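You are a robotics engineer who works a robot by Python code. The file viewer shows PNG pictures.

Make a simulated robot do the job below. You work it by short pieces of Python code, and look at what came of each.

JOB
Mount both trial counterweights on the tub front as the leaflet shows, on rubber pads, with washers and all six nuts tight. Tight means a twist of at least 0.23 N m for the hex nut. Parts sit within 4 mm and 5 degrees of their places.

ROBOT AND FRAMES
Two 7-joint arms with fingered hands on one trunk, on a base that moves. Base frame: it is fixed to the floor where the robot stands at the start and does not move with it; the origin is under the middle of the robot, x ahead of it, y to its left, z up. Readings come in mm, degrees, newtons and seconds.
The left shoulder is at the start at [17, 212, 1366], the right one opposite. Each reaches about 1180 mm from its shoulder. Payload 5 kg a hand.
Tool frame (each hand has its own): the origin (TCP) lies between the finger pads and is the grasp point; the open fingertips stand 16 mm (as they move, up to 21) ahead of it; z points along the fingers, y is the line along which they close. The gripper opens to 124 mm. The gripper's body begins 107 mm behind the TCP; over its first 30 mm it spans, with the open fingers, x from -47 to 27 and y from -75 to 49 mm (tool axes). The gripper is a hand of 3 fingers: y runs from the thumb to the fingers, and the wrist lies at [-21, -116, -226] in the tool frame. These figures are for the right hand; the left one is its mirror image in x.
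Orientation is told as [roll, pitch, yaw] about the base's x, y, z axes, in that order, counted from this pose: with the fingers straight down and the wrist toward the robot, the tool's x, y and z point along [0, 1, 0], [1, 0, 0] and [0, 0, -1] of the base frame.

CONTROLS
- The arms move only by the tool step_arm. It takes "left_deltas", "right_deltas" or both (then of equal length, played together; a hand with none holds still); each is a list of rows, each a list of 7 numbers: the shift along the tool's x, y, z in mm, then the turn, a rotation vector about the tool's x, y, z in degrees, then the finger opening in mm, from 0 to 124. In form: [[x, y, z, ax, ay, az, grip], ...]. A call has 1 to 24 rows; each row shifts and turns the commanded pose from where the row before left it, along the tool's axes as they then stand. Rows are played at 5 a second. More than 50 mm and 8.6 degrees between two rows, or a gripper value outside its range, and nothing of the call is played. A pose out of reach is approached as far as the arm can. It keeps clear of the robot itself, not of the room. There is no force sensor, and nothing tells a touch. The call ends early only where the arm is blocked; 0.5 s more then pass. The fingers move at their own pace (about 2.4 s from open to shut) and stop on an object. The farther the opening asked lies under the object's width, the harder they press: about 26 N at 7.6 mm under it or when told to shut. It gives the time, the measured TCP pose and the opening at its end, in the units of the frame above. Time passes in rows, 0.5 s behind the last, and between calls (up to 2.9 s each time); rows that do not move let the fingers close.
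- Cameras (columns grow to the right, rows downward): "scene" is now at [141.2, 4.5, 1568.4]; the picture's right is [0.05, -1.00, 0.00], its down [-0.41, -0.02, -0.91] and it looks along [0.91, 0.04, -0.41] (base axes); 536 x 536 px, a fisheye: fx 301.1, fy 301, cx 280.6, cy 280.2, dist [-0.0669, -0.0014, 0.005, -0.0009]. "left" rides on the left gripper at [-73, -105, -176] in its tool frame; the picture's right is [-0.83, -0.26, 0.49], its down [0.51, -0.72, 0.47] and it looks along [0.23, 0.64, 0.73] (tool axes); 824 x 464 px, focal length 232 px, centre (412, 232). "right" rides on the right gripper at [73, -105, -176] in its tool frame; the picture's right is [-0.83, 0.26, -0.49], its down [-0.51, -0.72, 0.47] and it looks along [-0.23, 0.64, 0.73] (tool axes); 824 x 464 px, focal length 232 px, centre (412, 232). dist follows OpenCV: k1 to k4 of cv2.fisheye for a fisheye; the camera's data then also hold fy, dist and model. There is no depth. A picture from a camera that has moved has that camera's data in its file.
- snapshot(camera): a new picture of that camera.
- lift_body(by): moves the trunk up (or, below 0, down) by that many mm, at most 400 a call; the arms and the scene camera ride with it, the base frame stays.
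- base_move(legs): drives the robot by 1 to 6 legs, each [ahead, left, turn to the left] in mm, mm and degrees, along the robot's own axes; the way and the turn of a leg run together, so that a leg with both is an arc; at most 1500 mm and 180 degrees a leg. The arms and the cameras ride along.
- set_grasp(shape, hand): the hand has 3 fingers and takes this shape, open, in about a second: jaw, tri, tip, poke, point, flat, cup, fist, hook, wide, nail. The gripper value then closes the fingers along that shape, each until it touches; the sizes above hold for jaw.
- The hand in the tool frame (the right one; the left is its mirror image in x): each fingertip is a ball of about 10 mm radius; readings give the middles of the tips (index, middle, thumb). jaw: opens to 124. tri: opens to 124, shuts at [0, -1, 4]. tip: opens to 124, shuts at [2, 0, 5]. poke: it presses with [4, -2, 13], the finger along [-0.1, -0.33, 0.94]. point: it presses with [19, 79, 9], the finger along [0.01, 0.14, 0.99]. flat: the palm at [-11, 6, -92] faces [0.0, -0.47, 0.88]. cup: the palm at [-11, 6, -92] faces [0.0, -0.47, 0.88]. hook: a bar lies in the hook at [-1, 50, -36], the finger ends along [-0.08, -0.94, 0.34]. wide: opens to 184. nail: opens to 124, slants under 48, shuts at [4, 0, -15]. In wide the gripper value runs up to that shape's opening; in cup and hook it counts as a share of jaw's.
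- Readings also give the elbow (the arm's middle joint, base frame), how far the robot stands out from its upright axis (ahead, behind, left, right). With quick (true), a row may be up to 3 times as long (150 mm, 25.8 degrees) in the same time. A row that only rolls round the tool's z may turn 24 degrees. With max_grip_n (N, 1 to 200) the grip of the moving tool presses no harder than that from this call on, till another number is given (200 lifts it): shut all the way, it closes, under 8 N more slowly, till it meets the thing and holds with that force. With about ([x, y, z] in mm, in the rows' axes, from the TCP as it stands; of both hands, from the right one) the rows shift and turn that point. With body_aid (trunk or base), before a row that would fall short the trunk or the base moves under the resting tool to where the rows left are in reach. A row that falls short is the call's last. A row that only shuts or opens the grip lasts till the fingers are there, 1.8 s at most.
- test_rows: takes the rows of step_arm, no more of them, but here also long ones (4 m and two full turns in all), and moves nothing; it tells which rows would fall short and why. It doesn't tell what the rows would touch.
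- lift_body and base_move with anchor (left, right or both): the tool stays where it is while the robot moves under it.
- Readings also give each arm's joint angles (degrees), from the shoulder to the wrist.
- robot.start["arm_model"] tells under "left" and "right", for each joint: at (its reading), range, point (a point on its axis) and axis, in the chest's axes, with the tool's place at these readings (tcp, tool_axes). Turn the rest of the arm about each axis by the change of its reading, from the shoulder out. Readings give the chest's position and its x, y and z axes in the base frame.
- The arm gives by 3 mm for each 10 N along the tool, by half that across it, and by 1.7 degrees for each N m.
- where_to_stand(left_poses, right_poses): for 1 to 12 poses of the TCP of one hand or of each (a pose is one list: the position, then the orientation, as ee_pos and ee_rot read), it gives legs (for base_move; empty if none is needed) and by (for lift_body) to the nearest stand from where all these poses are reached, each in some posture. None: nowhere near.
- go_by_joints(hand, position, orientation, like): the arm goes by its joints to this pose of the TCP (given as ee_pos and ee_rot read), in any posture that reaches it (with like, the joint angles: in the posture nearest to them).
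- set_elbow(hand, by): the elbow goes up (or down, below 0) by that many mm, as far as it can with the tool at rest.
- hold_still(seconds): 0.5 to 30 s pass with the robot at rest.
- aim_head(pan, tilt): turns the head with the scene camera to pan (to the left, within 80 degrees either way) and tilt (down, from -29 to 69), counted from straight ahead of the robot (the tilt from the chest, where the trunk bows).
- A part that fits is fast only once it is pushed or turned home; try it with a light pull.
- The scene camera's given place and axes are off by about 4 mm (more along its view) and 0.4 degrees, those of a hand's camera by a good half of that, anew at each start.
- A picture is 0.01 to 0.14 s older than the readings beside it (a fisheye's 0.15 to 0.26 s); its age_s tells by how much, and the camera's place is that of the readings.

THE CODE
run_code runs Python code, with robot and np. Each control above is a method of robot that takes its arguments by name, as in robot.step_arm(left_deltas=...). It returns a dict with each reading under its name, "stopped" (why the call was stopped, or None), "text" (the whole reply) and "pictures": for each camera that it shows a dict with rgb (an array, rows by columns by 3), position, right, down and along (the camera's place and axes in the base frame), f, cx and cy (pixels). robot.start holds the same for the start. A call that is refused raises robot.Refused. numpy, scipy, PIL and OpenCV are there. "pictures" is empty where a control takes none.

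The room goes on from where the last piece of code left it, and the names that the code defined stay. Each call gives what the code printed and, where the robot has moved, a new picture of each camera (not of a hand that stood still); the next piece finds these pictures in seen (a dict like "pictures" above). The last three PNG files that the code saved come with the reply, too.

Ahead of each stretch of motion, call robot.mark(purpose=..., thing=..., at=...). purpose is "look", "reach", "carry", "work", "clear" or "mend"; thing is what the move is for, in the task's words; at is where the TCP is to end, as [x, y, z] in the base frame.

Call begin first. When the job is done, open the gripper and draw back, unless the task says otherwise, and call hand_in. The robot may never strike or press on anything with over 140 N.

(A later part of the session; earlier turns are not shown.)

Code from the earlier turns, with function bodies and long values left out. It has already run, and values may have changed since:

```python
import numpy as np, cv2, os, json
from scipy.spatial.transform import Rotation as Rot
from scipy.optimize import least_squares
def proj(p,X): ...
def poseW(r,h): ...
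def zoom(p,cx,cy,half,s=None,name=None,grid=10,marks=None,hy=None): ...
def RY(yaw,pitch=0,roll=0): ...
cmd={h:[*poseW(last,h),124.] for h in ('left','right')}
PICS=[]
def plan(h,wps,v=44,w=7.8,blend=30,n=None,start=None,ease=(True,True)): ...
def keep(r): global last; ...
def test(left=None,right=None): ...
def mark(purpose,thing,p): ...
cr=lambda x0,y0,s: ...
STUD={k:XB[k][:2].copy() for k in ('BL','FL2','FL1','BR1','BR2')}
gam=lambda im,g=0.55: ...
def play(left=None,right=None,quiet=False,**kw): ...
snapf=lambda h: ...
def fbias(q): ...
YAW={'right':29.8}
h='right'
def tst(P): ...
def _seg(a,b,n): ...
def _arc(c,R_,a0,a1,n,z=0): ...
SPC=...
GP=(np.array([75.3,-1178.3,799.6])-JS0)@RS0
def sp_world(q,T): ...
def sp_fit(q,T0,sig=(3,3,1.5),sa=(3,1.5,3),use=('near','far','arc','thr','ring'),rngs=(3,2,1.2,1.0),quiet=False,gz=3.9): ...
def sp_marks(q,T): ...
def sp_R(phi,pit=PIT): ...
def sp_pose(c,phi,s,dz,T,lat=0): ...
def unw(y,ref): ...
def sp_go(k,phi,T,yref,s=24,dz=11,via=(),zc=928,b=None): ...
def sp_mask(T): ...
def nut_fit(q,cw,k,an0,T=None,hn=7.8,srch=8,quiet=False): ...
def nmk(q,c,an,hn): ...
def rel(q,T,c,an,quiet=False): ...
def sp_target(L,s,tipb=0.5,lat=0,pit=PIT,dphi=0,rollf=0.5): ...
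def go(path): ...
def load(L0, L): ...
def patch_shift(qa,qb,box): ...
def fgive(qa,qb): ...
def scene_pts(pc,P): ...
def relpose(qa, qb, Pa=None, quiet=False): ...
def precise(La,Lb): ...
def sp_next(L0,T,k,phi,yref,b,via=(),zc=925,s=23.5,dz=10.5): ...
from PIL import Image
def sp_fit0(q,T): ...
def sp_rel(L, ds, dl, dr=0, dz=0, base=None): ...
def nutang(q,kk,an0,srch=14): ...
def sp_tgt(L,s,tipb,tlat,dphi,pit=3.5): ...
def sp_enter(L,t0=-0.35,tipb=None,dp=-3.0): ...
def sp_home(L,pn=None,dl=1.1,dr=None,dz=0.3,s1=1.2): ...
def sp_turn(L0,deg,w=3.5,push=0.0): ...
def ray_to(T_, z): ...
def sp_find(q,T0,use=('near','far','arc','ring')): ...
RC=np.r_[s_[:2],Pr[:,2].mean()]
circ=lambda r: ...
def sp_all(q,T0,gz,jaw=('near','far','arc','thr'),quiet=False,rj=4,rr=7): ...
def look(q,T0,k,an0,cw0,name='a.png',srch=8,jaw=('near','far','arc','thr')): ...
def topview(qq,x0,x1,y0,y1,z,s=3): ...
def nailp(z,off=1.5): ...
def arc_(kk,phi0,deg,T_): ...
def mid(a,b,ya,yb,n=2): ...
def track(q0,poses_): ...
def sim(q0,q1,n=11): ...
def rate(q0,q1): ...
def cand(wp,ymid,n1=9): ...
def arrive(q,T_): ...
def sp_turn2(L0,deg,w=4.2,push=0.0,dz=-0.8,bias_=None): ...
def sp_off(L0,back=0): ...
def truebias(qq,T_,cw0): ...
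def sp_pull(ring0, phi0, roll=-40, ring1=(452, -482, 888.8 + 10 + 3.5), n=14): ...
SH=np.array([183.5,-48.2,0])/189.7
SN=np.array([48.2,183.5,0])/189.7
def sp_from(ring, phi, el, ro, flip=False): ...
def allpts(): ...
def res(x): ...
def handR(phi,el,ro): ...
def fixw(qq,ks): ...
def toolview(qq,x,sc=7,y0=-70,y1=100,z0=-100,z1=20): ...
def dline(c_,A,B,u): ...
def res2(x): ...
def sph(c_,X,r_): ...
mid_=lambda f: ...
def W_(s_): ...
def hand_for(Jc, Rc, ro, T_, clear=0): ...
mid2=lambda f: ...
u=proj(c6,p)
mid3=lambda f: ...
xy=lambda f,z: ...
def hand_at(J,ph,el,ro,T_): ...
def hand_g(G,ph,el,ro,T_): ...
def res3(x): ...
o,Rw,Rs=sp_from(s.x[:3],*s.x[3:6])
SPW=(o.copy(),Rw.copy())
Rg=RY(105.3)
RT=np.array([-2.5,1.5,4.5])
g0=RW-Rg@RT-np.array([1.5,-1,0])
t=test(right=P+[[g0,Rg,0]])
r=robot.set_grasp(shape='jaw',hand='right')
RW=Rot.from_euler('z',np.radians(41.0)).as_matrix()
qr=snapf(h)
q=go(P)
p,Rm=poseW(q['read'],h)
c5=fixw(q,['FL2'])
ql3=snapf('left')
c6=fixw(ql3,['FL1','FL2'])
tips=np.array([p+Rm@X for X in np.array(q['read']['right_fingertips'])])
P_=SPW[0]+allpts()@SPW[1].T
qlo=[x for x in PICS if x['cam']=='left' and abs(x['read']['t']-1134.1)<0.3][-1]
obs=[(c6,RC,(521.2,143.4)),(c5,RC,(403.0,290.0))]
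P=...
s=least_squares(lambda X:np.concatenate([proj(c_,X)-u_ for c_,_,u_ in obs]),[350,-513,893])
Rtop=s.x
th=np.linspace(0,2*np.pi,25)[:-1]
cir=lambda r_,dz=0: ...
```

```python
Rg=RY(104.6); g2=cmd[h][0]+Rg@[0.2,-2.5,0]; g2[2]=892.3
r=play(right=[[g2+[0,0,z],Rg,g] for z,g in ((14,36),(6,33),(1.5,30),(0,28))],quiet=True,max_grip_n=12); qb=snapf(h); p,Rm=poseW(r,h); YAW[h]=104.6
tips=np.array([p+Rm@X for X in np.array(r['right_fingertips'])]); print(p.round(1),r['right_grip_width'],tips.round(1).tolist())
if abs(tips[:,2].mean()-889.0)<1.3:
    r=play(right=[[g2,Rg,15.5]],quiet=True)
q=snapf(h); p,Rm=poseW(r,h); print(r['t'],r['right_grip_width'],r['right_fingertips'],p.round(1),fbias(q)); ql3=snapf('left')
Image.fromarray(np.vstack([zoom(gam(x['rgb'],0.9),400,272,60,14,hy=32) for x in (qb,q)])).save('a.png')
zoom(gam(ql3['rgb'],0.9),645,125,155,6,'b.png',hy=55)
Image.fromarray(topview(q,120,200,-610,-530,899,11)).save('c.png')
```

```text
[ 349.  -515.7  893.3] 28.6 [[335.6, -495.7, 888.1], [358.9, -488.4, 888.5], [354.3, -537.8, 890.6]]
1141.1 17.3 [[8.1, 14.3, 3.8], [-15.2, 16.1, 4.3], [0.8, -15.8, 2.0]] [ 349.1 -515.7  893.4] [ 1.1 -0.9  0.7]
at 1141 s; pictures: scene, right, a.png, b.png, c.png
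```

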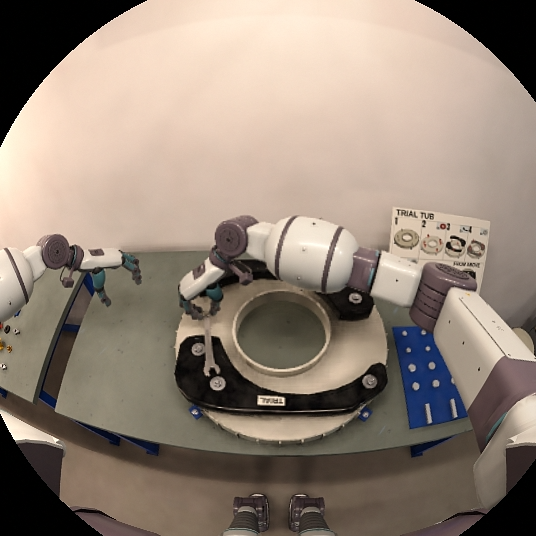

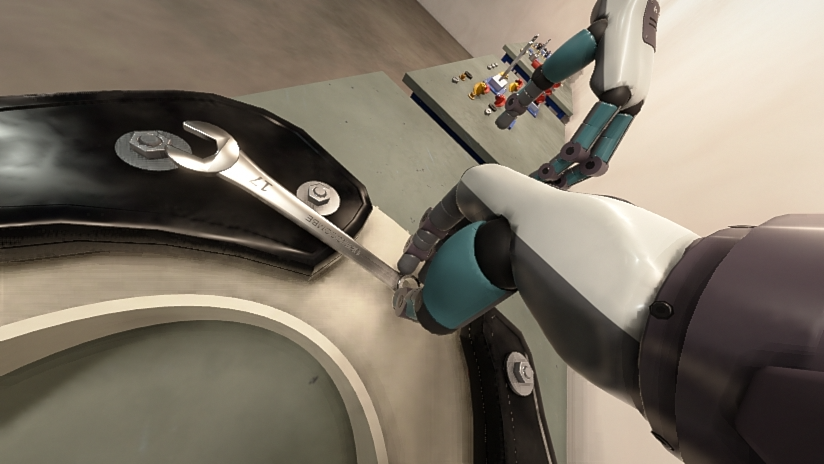

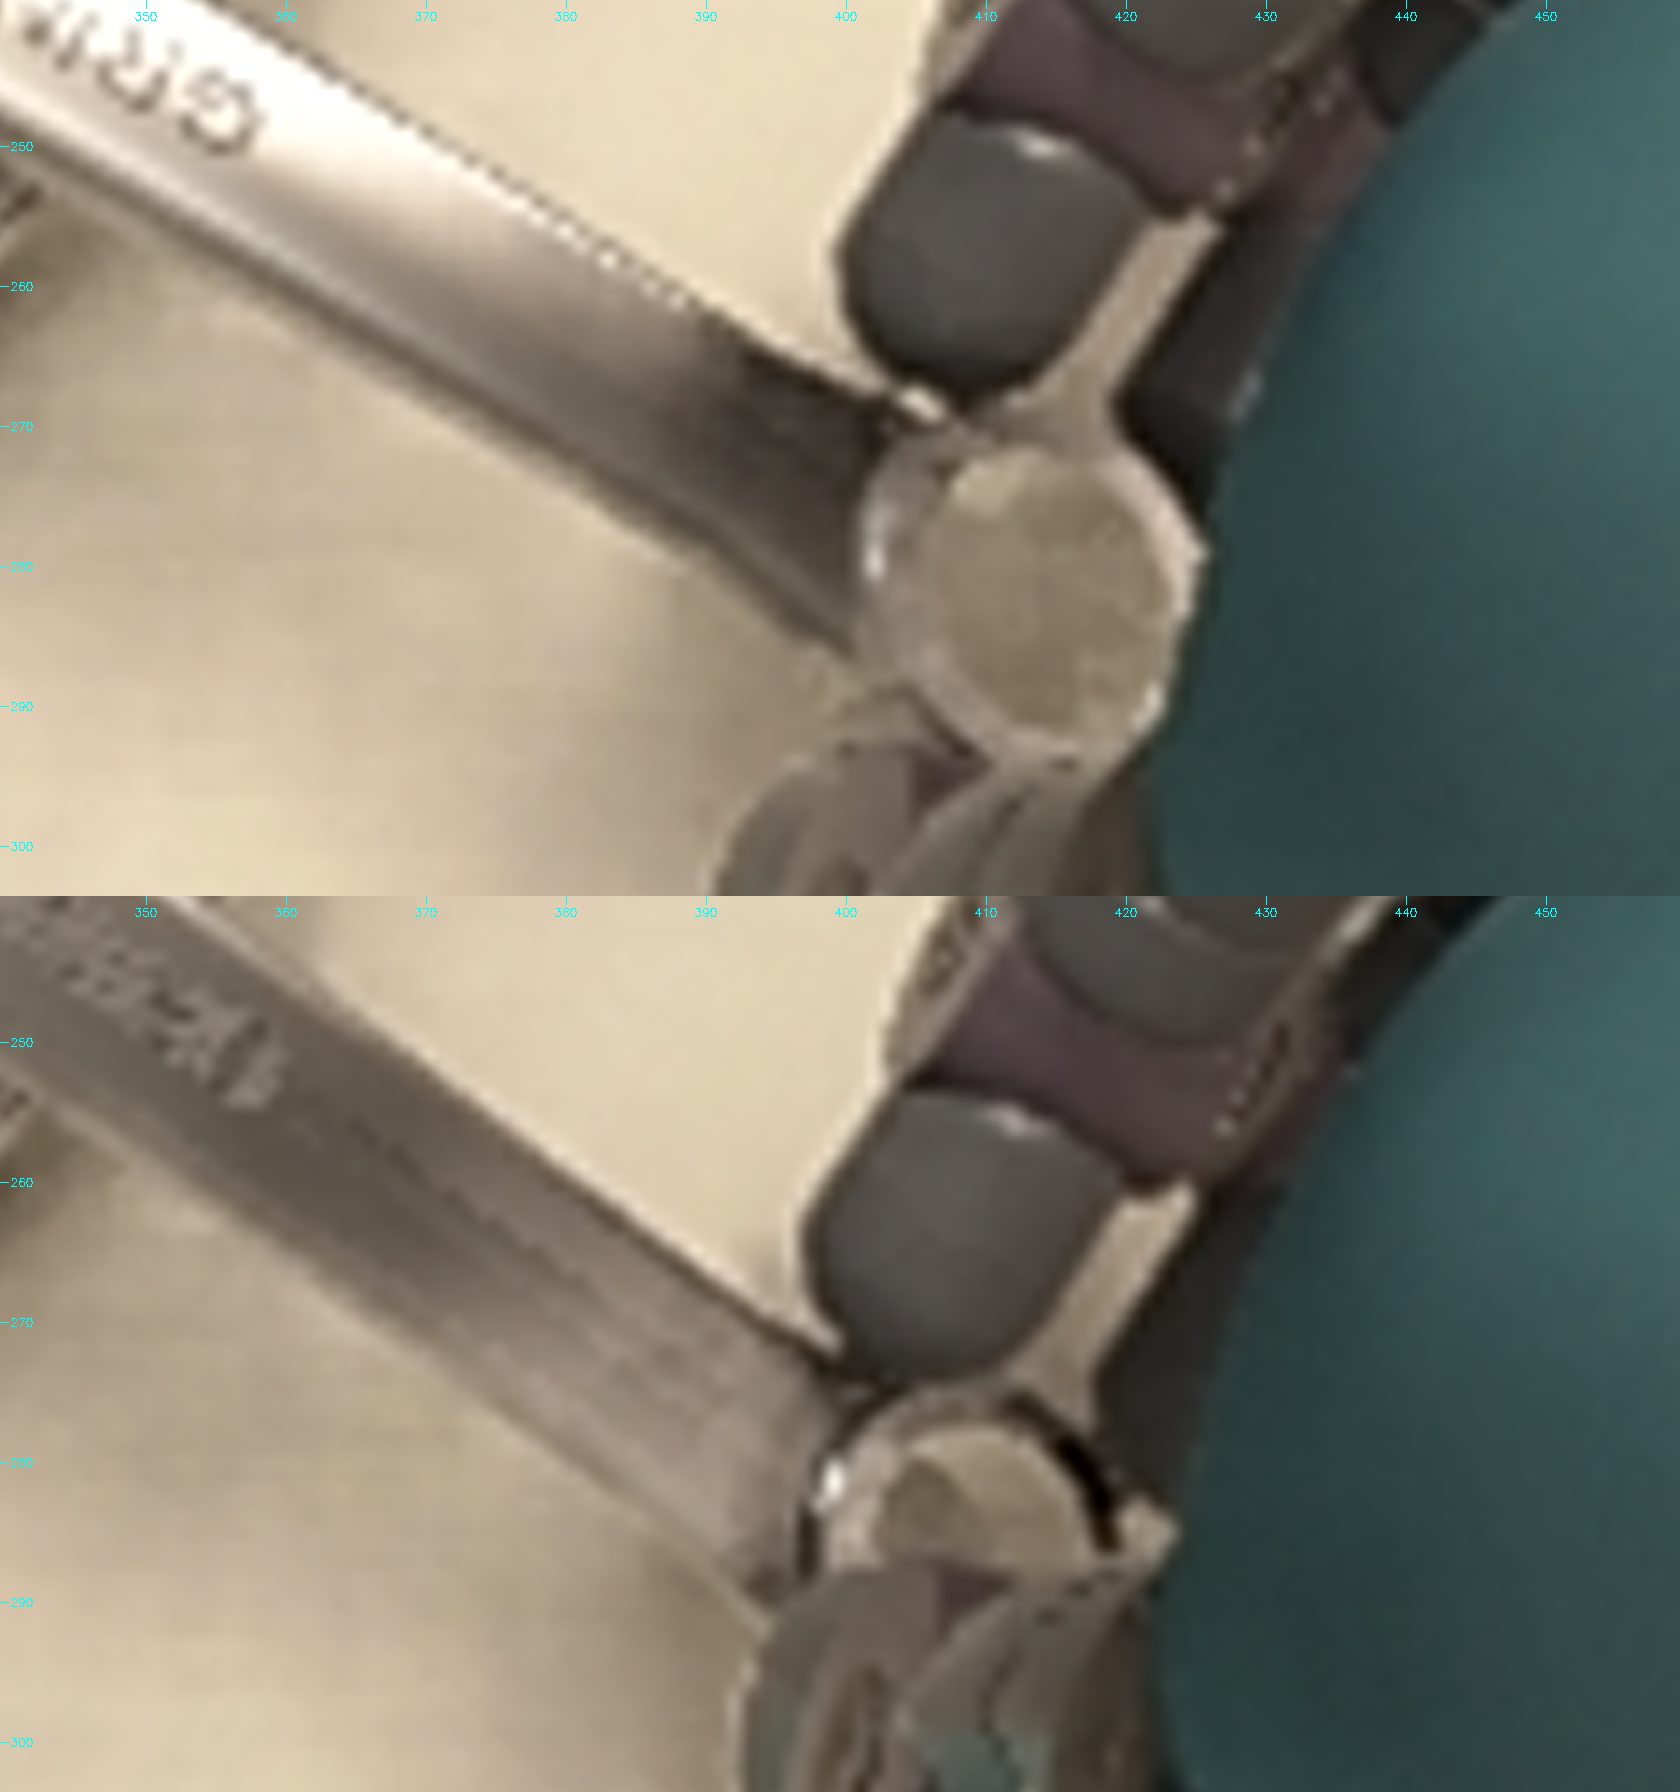

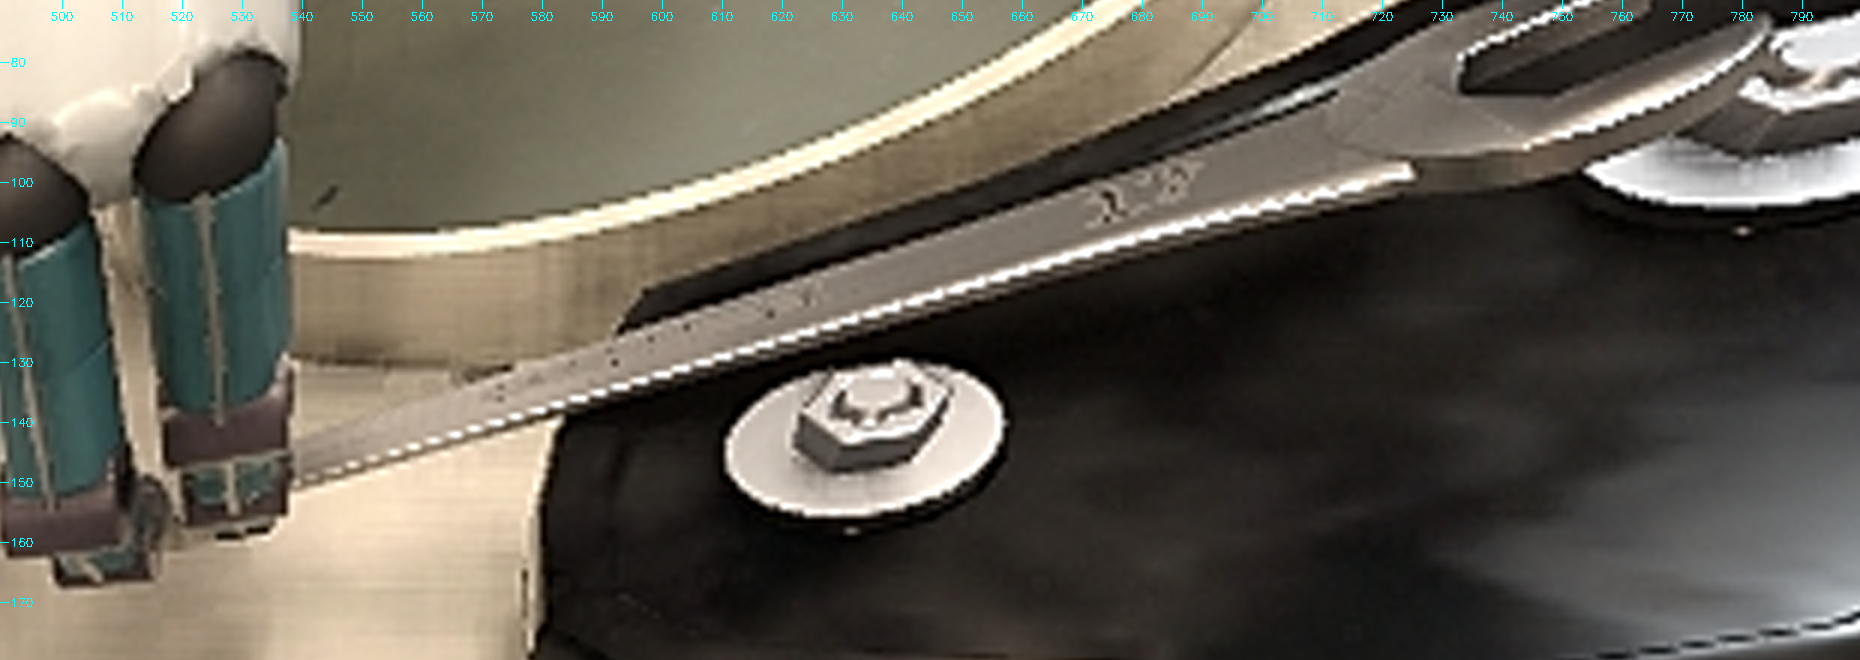

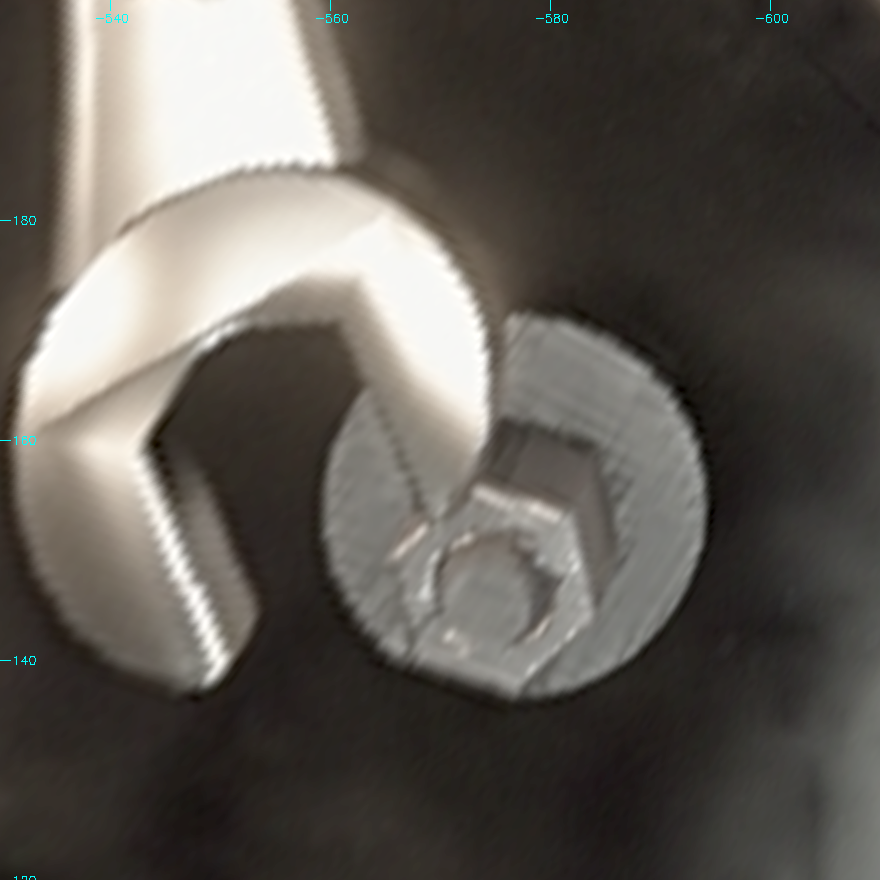

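```python
c5=fixw(q,['FL2'])
zoom(gam(q['rgb'],1.0),195,148,55,16,'a.png',hy=32)
zoom(gam(ql3['rgb'],0.7),757,85,55,16,'b.png',hy=26)
tips=np.array([p+Rm@X for X in np.array(q['read']['right_fingertips'])]); print(tips.round(1))
pb,Rb=poseW(qb['read'],h); tb=np.array([pb+Rb@X for X in np.array(qb['read']['right_fingertips'])]); cb=fixw(qb,['FL2'])
sph=lambda c_,X,r_=10:np.array([proj(c_,X+r_*(np.cos(a)*c_['right']+np.sin(a)*c_['down'])) for a in np.linspace(0,6.28,20)])
zoom(gam(qb['rgb'],0.9),412,275,40,20,'c.png',hy=30,marks=np.vstack([sph(cb,X) for X in tb]+[proj(cb,cir(12.9))]))
```

```text
right FL2 [ 0.4  0.2 -0. ]
[-0.3 -0.1  0.  -0.   0.   0. ]
[[ 337.7 -503.8  889.6]
 [ 359.9 -496.3  889.2]
 [ 352.2 -531.2  891.3]]
right FL2 [ 0.4  0.3 -0. ]
[-0.3 -0.2 -0.  -0.   0.   0. ]
at 1141 s; pictures: a.png, b.png, c.png
```

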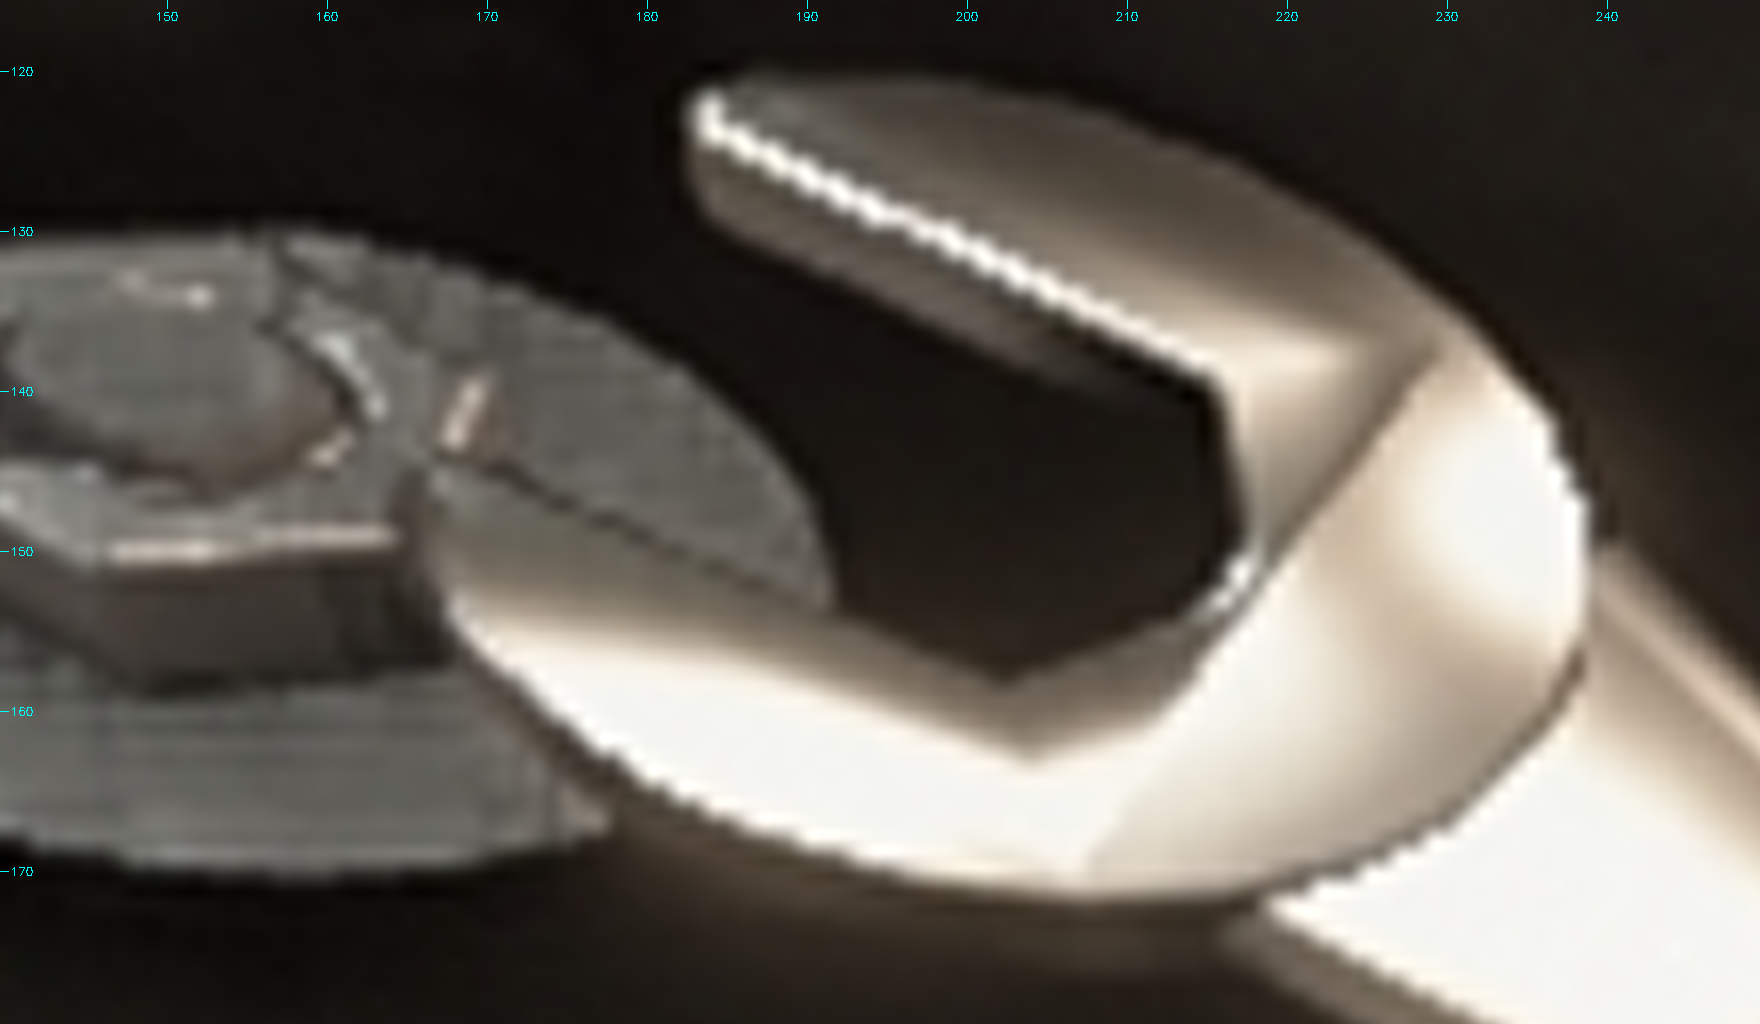

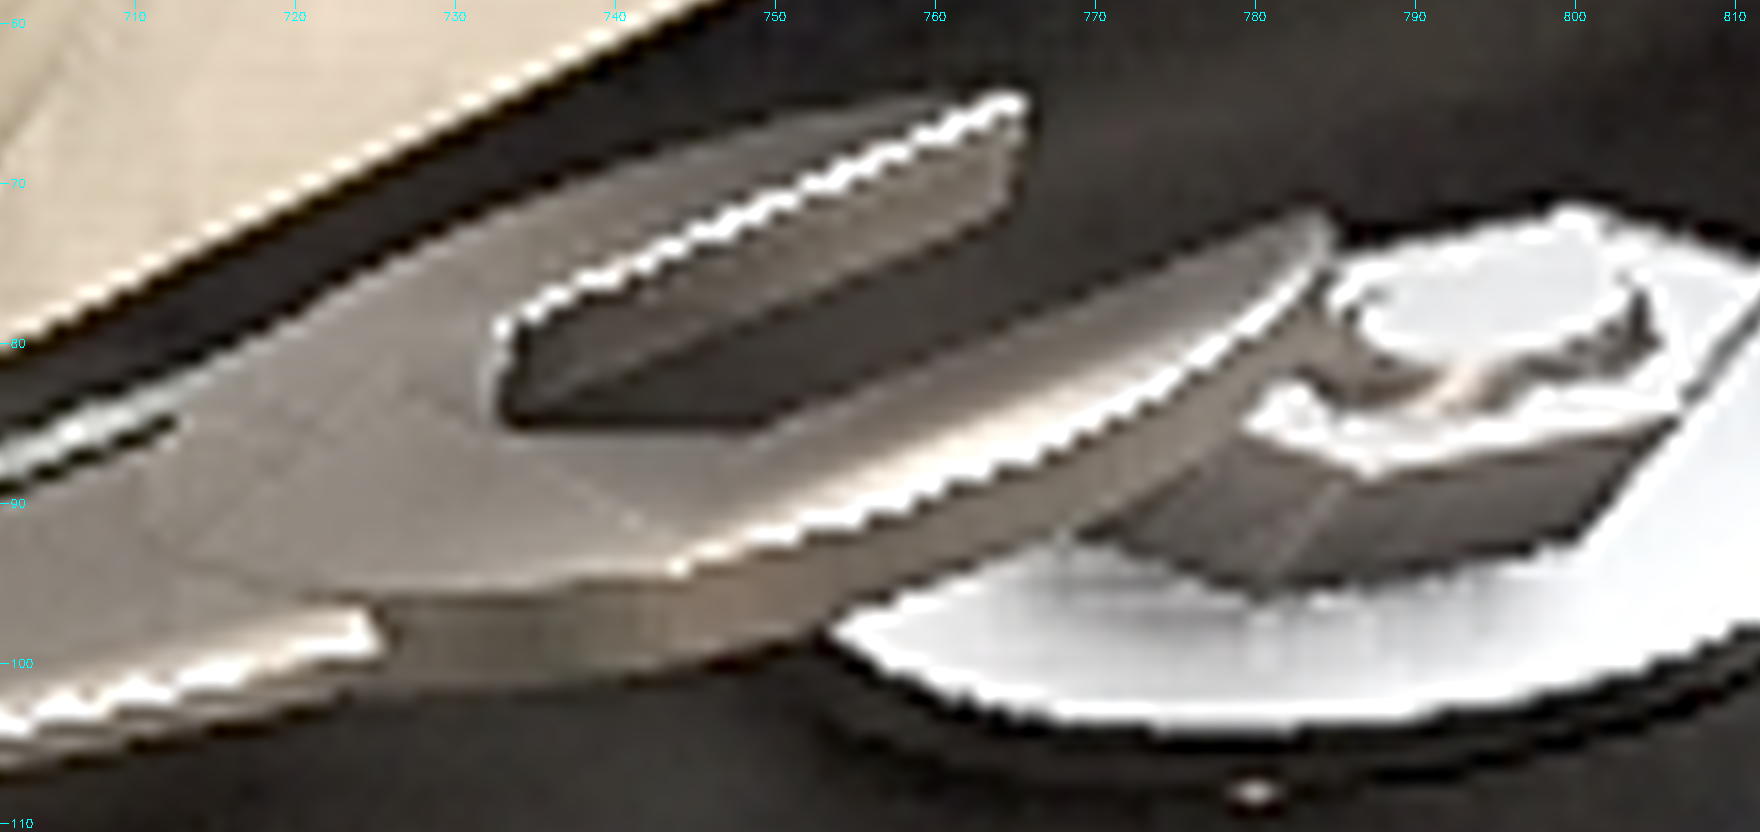

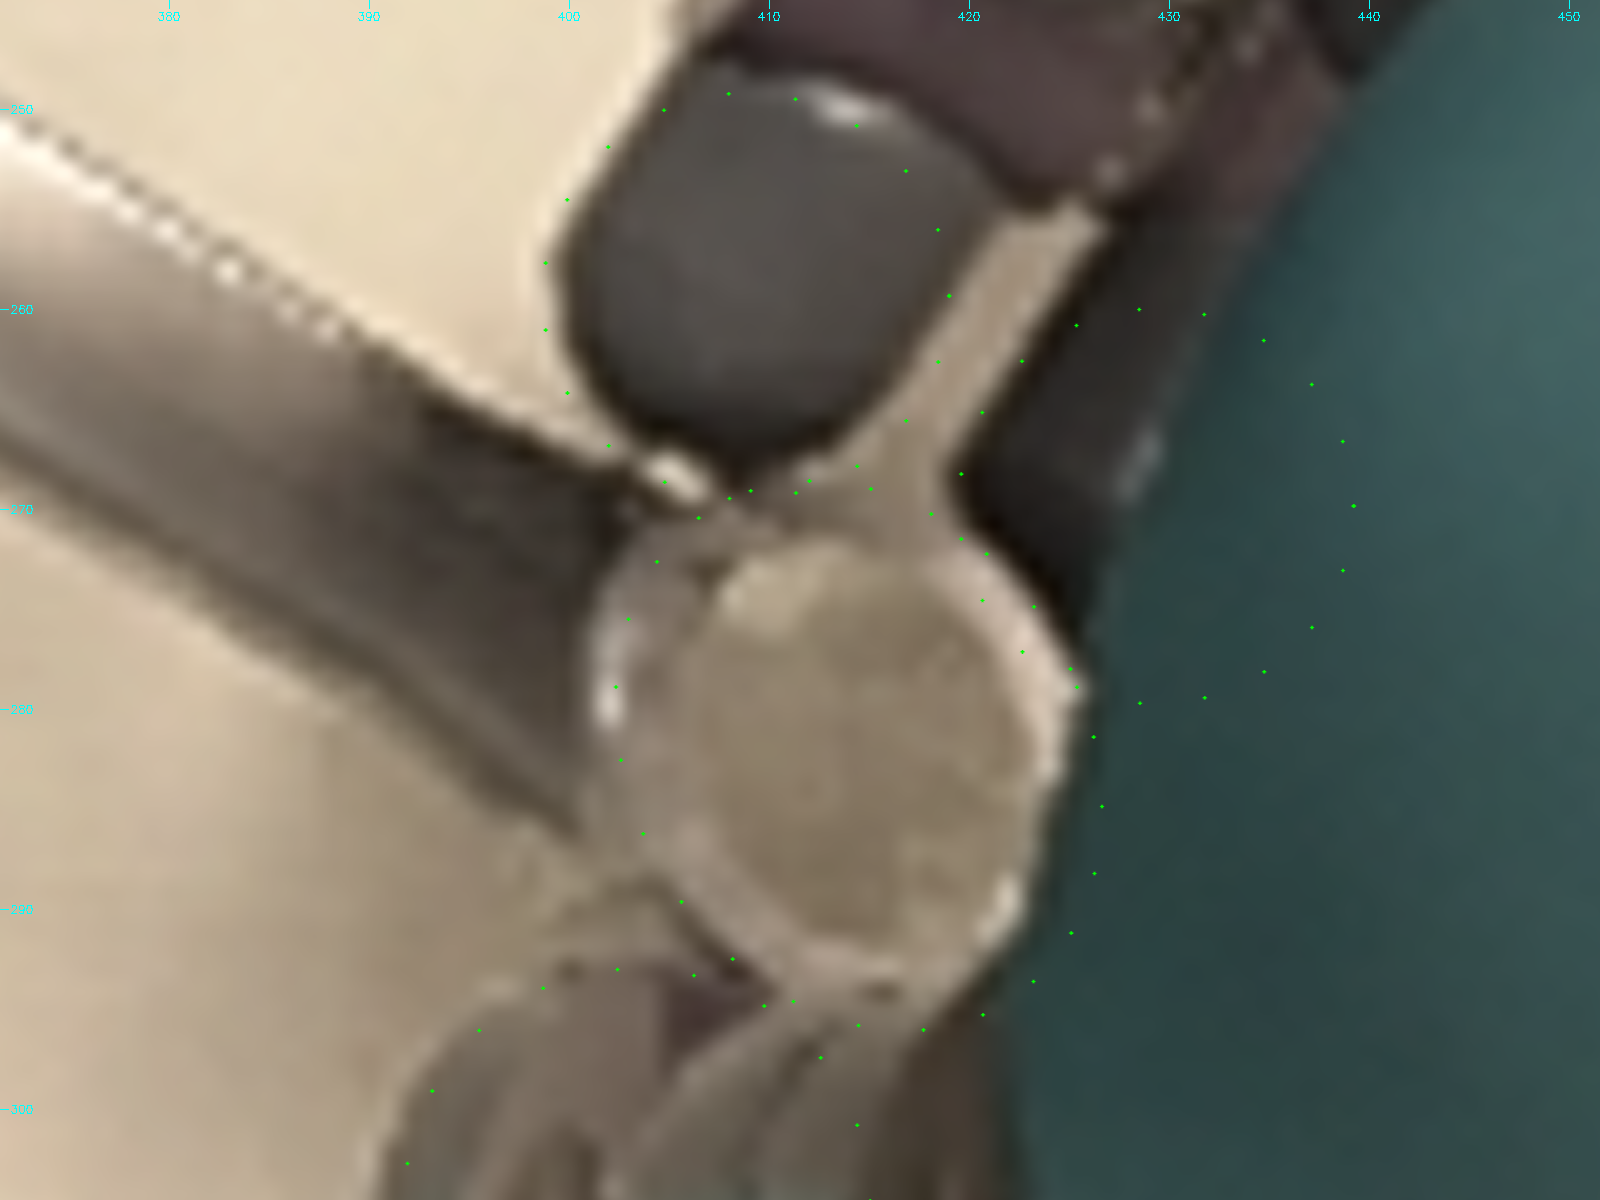

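```python
obs=[(c6,[12.9,-8.8,0],(784,72.5)),(c6,[12.9,8.8,0],(765.3,65.3)),(c6,[12.9,8.8,-6.9],(764.3,71.7)),(c6,[-4.9,8.8,0],(734,79.5)),(c6,[-4.9,-8.8,0],(749,85.3)),(c5,[-4.9,8.8,0],(202.3,158.3)),(c5,[-4.9,-8.8,0],(215.3,139.3)),(c5,[12.9,8.8,0],(167,144)),(c5,[12.9,-8.8,0],(183.5,124.5)),(c5,RC,(409.5,287))]
def res3(x):
    o,Rw,_=sp_from(x[:3],*x[3:6]); e=[proj(c_,o+Rw@np.array(P,float))-u_ for c_,P,u_ in obs]
    def L(sg,z,a=60,b=165): return o+Rw@(-SH*a+SN*sg*W_(a)+[0,0,z]),o+Rw@(-SH*b+SN*sg*W_(b)+[0,0,z])
    e.append([dline(c6,*L(-1,-1.5),(545,148)),dline(c6,*L(-1,-1.5),(650,118))])
    return np.concatenate(e)
s=least_squares(res3,np.r_[350,-515,884,194,-9,0]); print(s.x,s.fun.round(1).tolist())
o,Rw,Rs=sp_from(s.x[:3],*s.x[3:6]); Gw=o+Rw@GP; print('jaw',o,'GP',Gw,'ring in tool',Rm.T@(o+Rw@[-183.5,48.2,-3.3]-p))
for a in (0,86,105,110,190): print(a,(o+Rw@(-SH*a+[0,0,-3.4])).round(1))
for sg in (1,-1): X=o+Rw@[12.9,sg*8.8,-6.9]; print(X.round(1),np.linalg.norm(X[:2]-STUD['FL1']).round(1))
```

```text
[ 353.2 -513.6  879.6  195.1  -11.3   -6.6] [-0.9, -0.1, 0.3, 0.1, -0.6, 1.4, -0.5, -0.3, -0.6, 1.3, -0.2, 0.0, 0.5, -0.2, -1.1, -1.3, -1.1, -1.3, 0.2, 0.0, 0.3, -0.3]
jaw [ 173.2 -561.9  915.4] GP [ 253.9 -538.9  895.5] ring in tool [-3.5  1.5 18.5]
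0 [ 172.5 -561.7  912.1]
86 [ 253.9 -539.8  895.2]
105 [ 271.9 -534.9  891.5]
110 [ 276.7 -533.6  890.5]
190 [ 352.4 -513.2  874.8]
[ 164.8 -575.5  909.4] 18.1
[ 156.6 -560.2  912.2] 17.2
at 1141 s; pictures: none, as the robot has not moved
```

```python
Rg2=RY(105)@Rot.from_rotvec([-2.5,0,0],degrees=True).as_matrix(); print((Rg2@[0,-22,0]).round(1))
g3=cmd[h][0]+[2.3,1.0,-5.5]; p0=cmd[h][0].copy()
path=[[p0+[0,0,2],Rg,20],[p0+[0.5,0.3,3],Rg,26],[p0+[1,0.5,2],Rg,31],[p0+[2,1,-1],Rg2,34],[g3+[0,0,1],Rg2,34],[g3,Rg2,34]]
mark('mend','spanner',g3)
q=go(path); p,Rm=poseW(q['read'],h); c5=fixw(q,['FL2']); ql3=snapf('left')
tips=np.array([p+Rm@X for X in np.array(q['read']['right_fingertips'])]); print(p.round(1),tips.round(1).tolist())
zoom(gam(q['rgb'],0.9),412,275,40,20,'a.png',hy=30,marks=np.vstack([sph(c5,X) for X in tips]+[proj(c5,cir(12.9))]))
zoom(gam(ql3['rgb'],0.9),645,125,155,6,'b.png',hy=55)
Image.fromarray(topview(q,120,200,-610,-530,899,11)).save('c.png')
```

```text
[  5.7 -21.2  -1. ]
t 1142.6 yaw 105.0 g 32.5 [[8.6, 26.0, 5.6], [-14.7, 27.1, 5.4], [0.2, -27.7, 3.9]] bias [ 1.1 -1.2  1.5] dyaw -0.25
right FL2 [-0.5  0.2 -0. ]
[ 0.3 -0.  -0.1 -0.  -0.  -0. ]
[ 351.  -515.   888.3] [[336.0, -491.8, 883.8], [358.3, -484.9, 884.2], [357.8, -541.7, 883.3]]
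at 1143 s; pictures: scene, right, a.png, b.png, c.png
```

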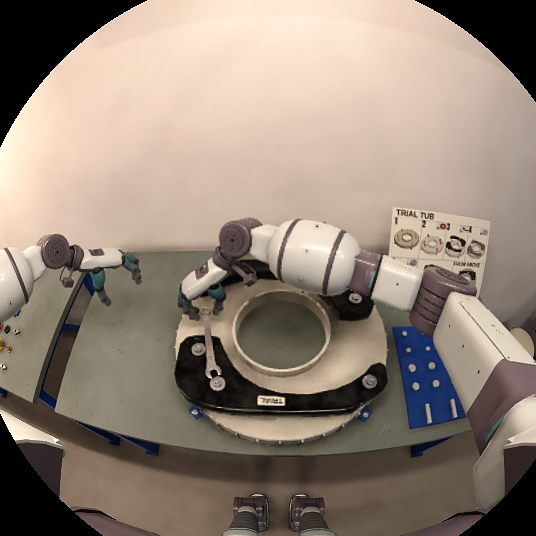

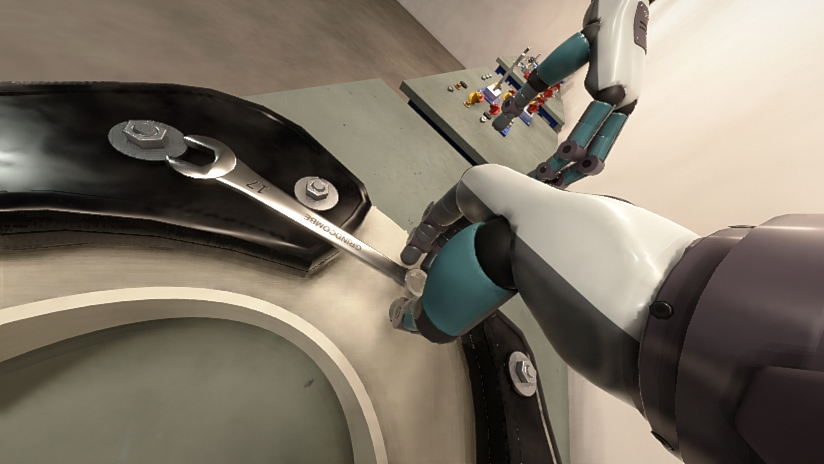

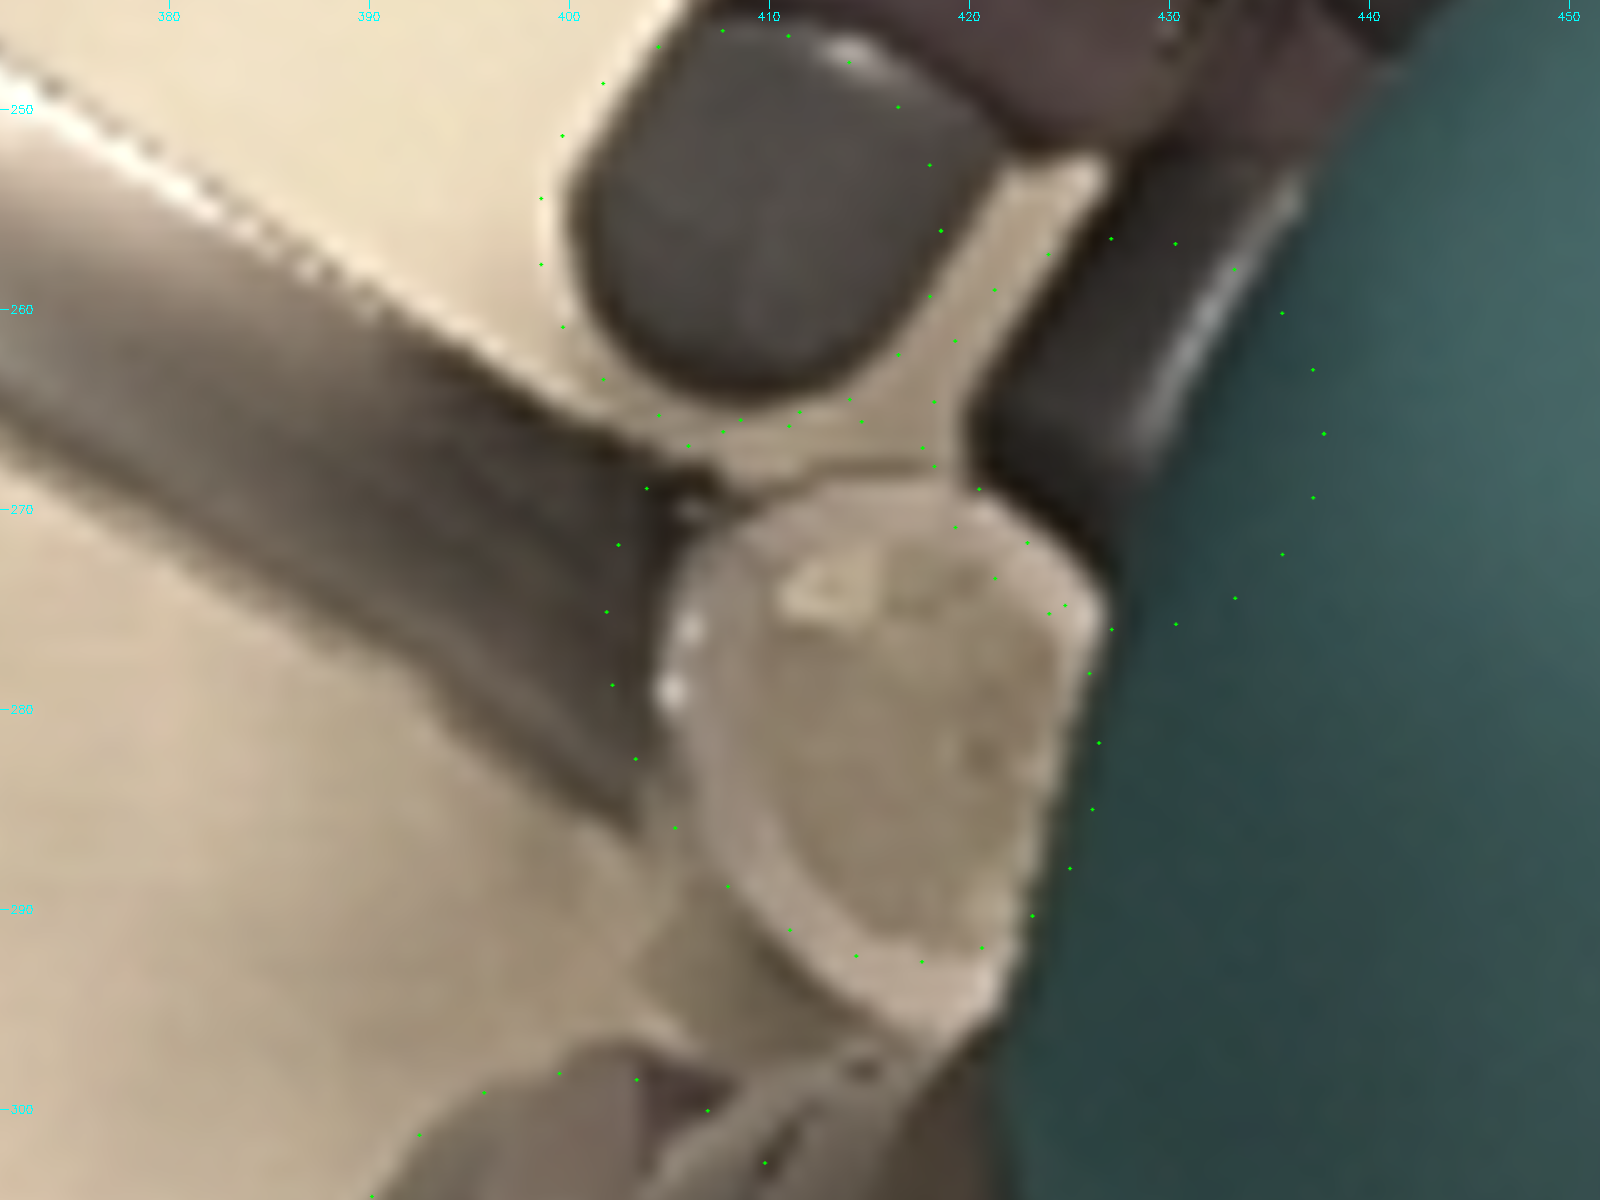

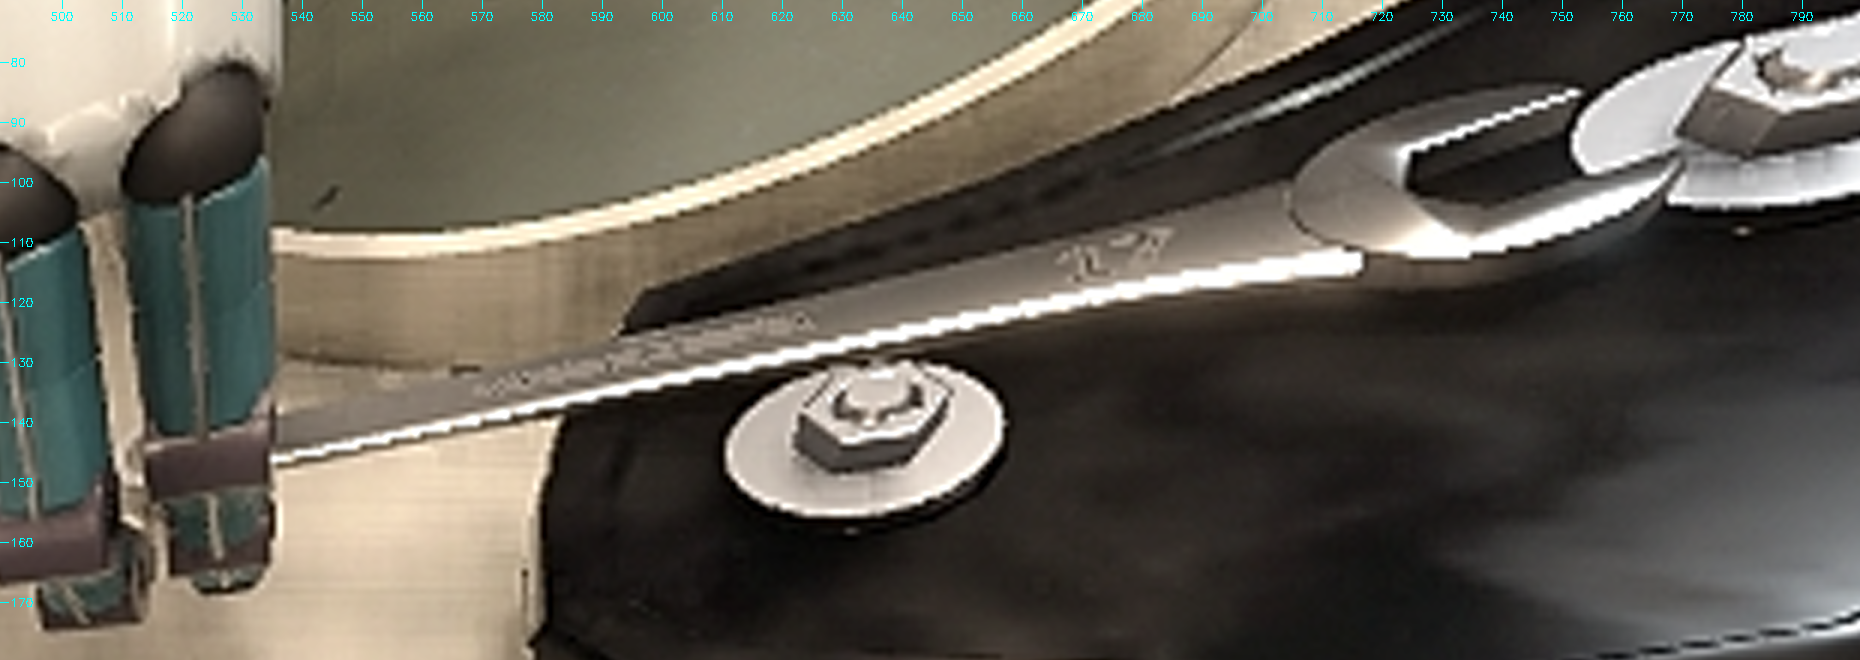

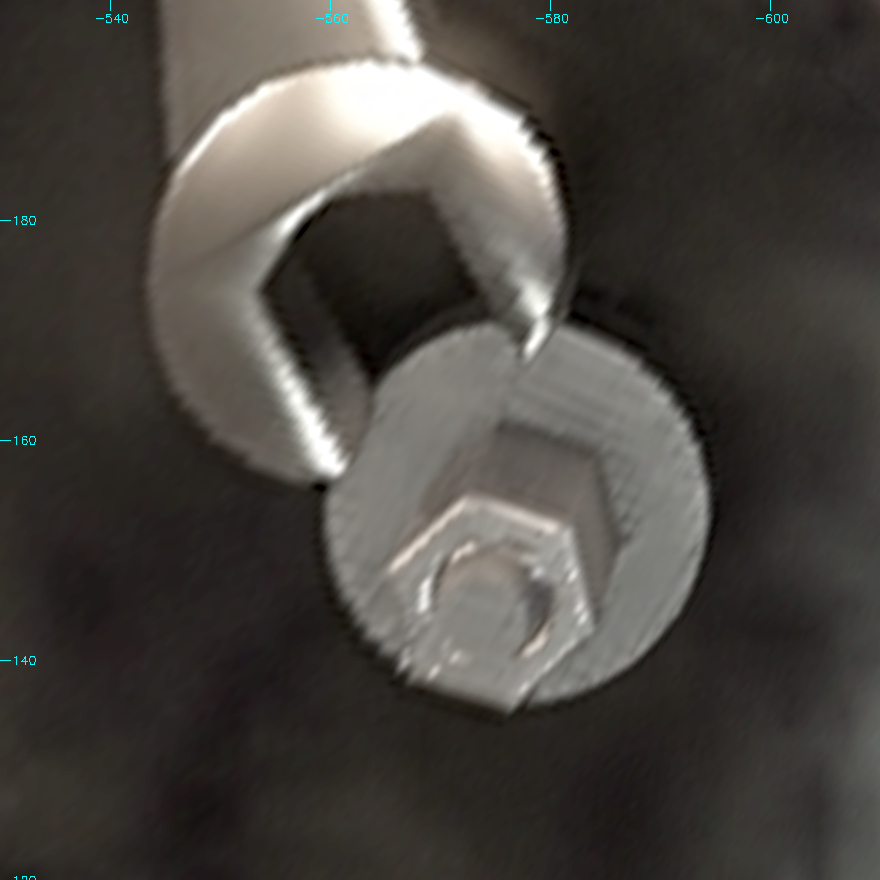

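```python
def tv2(qq,c_,x0,x1,y0,y1,z,s=11,g=1.0):
    xs=np.arange(x1,x0,-1/s); ys=np.arange(y1,y0,-1/s); X,Y=np.meshgrid(xs,ys,indexing='ij')
    U=proj(c_,np.stack([X,Y,np.full_like(X,z)],-1)).astype(np.float32); im=np.ascontiguousarray(gam(cv2.remap(qq['rgb'],U[...,0],U[...,1],cv2.INTER_CUBIC),g))
    for x in range(int(np.ceil(x0/10))*10,int(x1),10): cv2.line(im,(0,int((x1-x)*s)),(10,int((x1-x)*s)),(0,255,255)); cv2.putText(im,str(x),(12,int((x1-x)*s)+4),0,0.4,(0,255,255))
    for y in range(int(np.ceil(y0/10))*10,int(y1),10): cv2.line(im,(int((y1-y)*s),0),(int((y1-y)*s),10),(0,255,255)); cv2.putText(im,str(y),(int((y1-y)*s)-16,22),0,0.4,(0,255,255))
    return im
zoom(gam(q['rgb'],0.8),180,150,55,16,'a.png',hy=32)
zoom(gam(ql3['rgb'],0.6),757,98,55,16,'b.png',hy=26)
```

```text
at 1143 s; pictures: a.png, b.png
```

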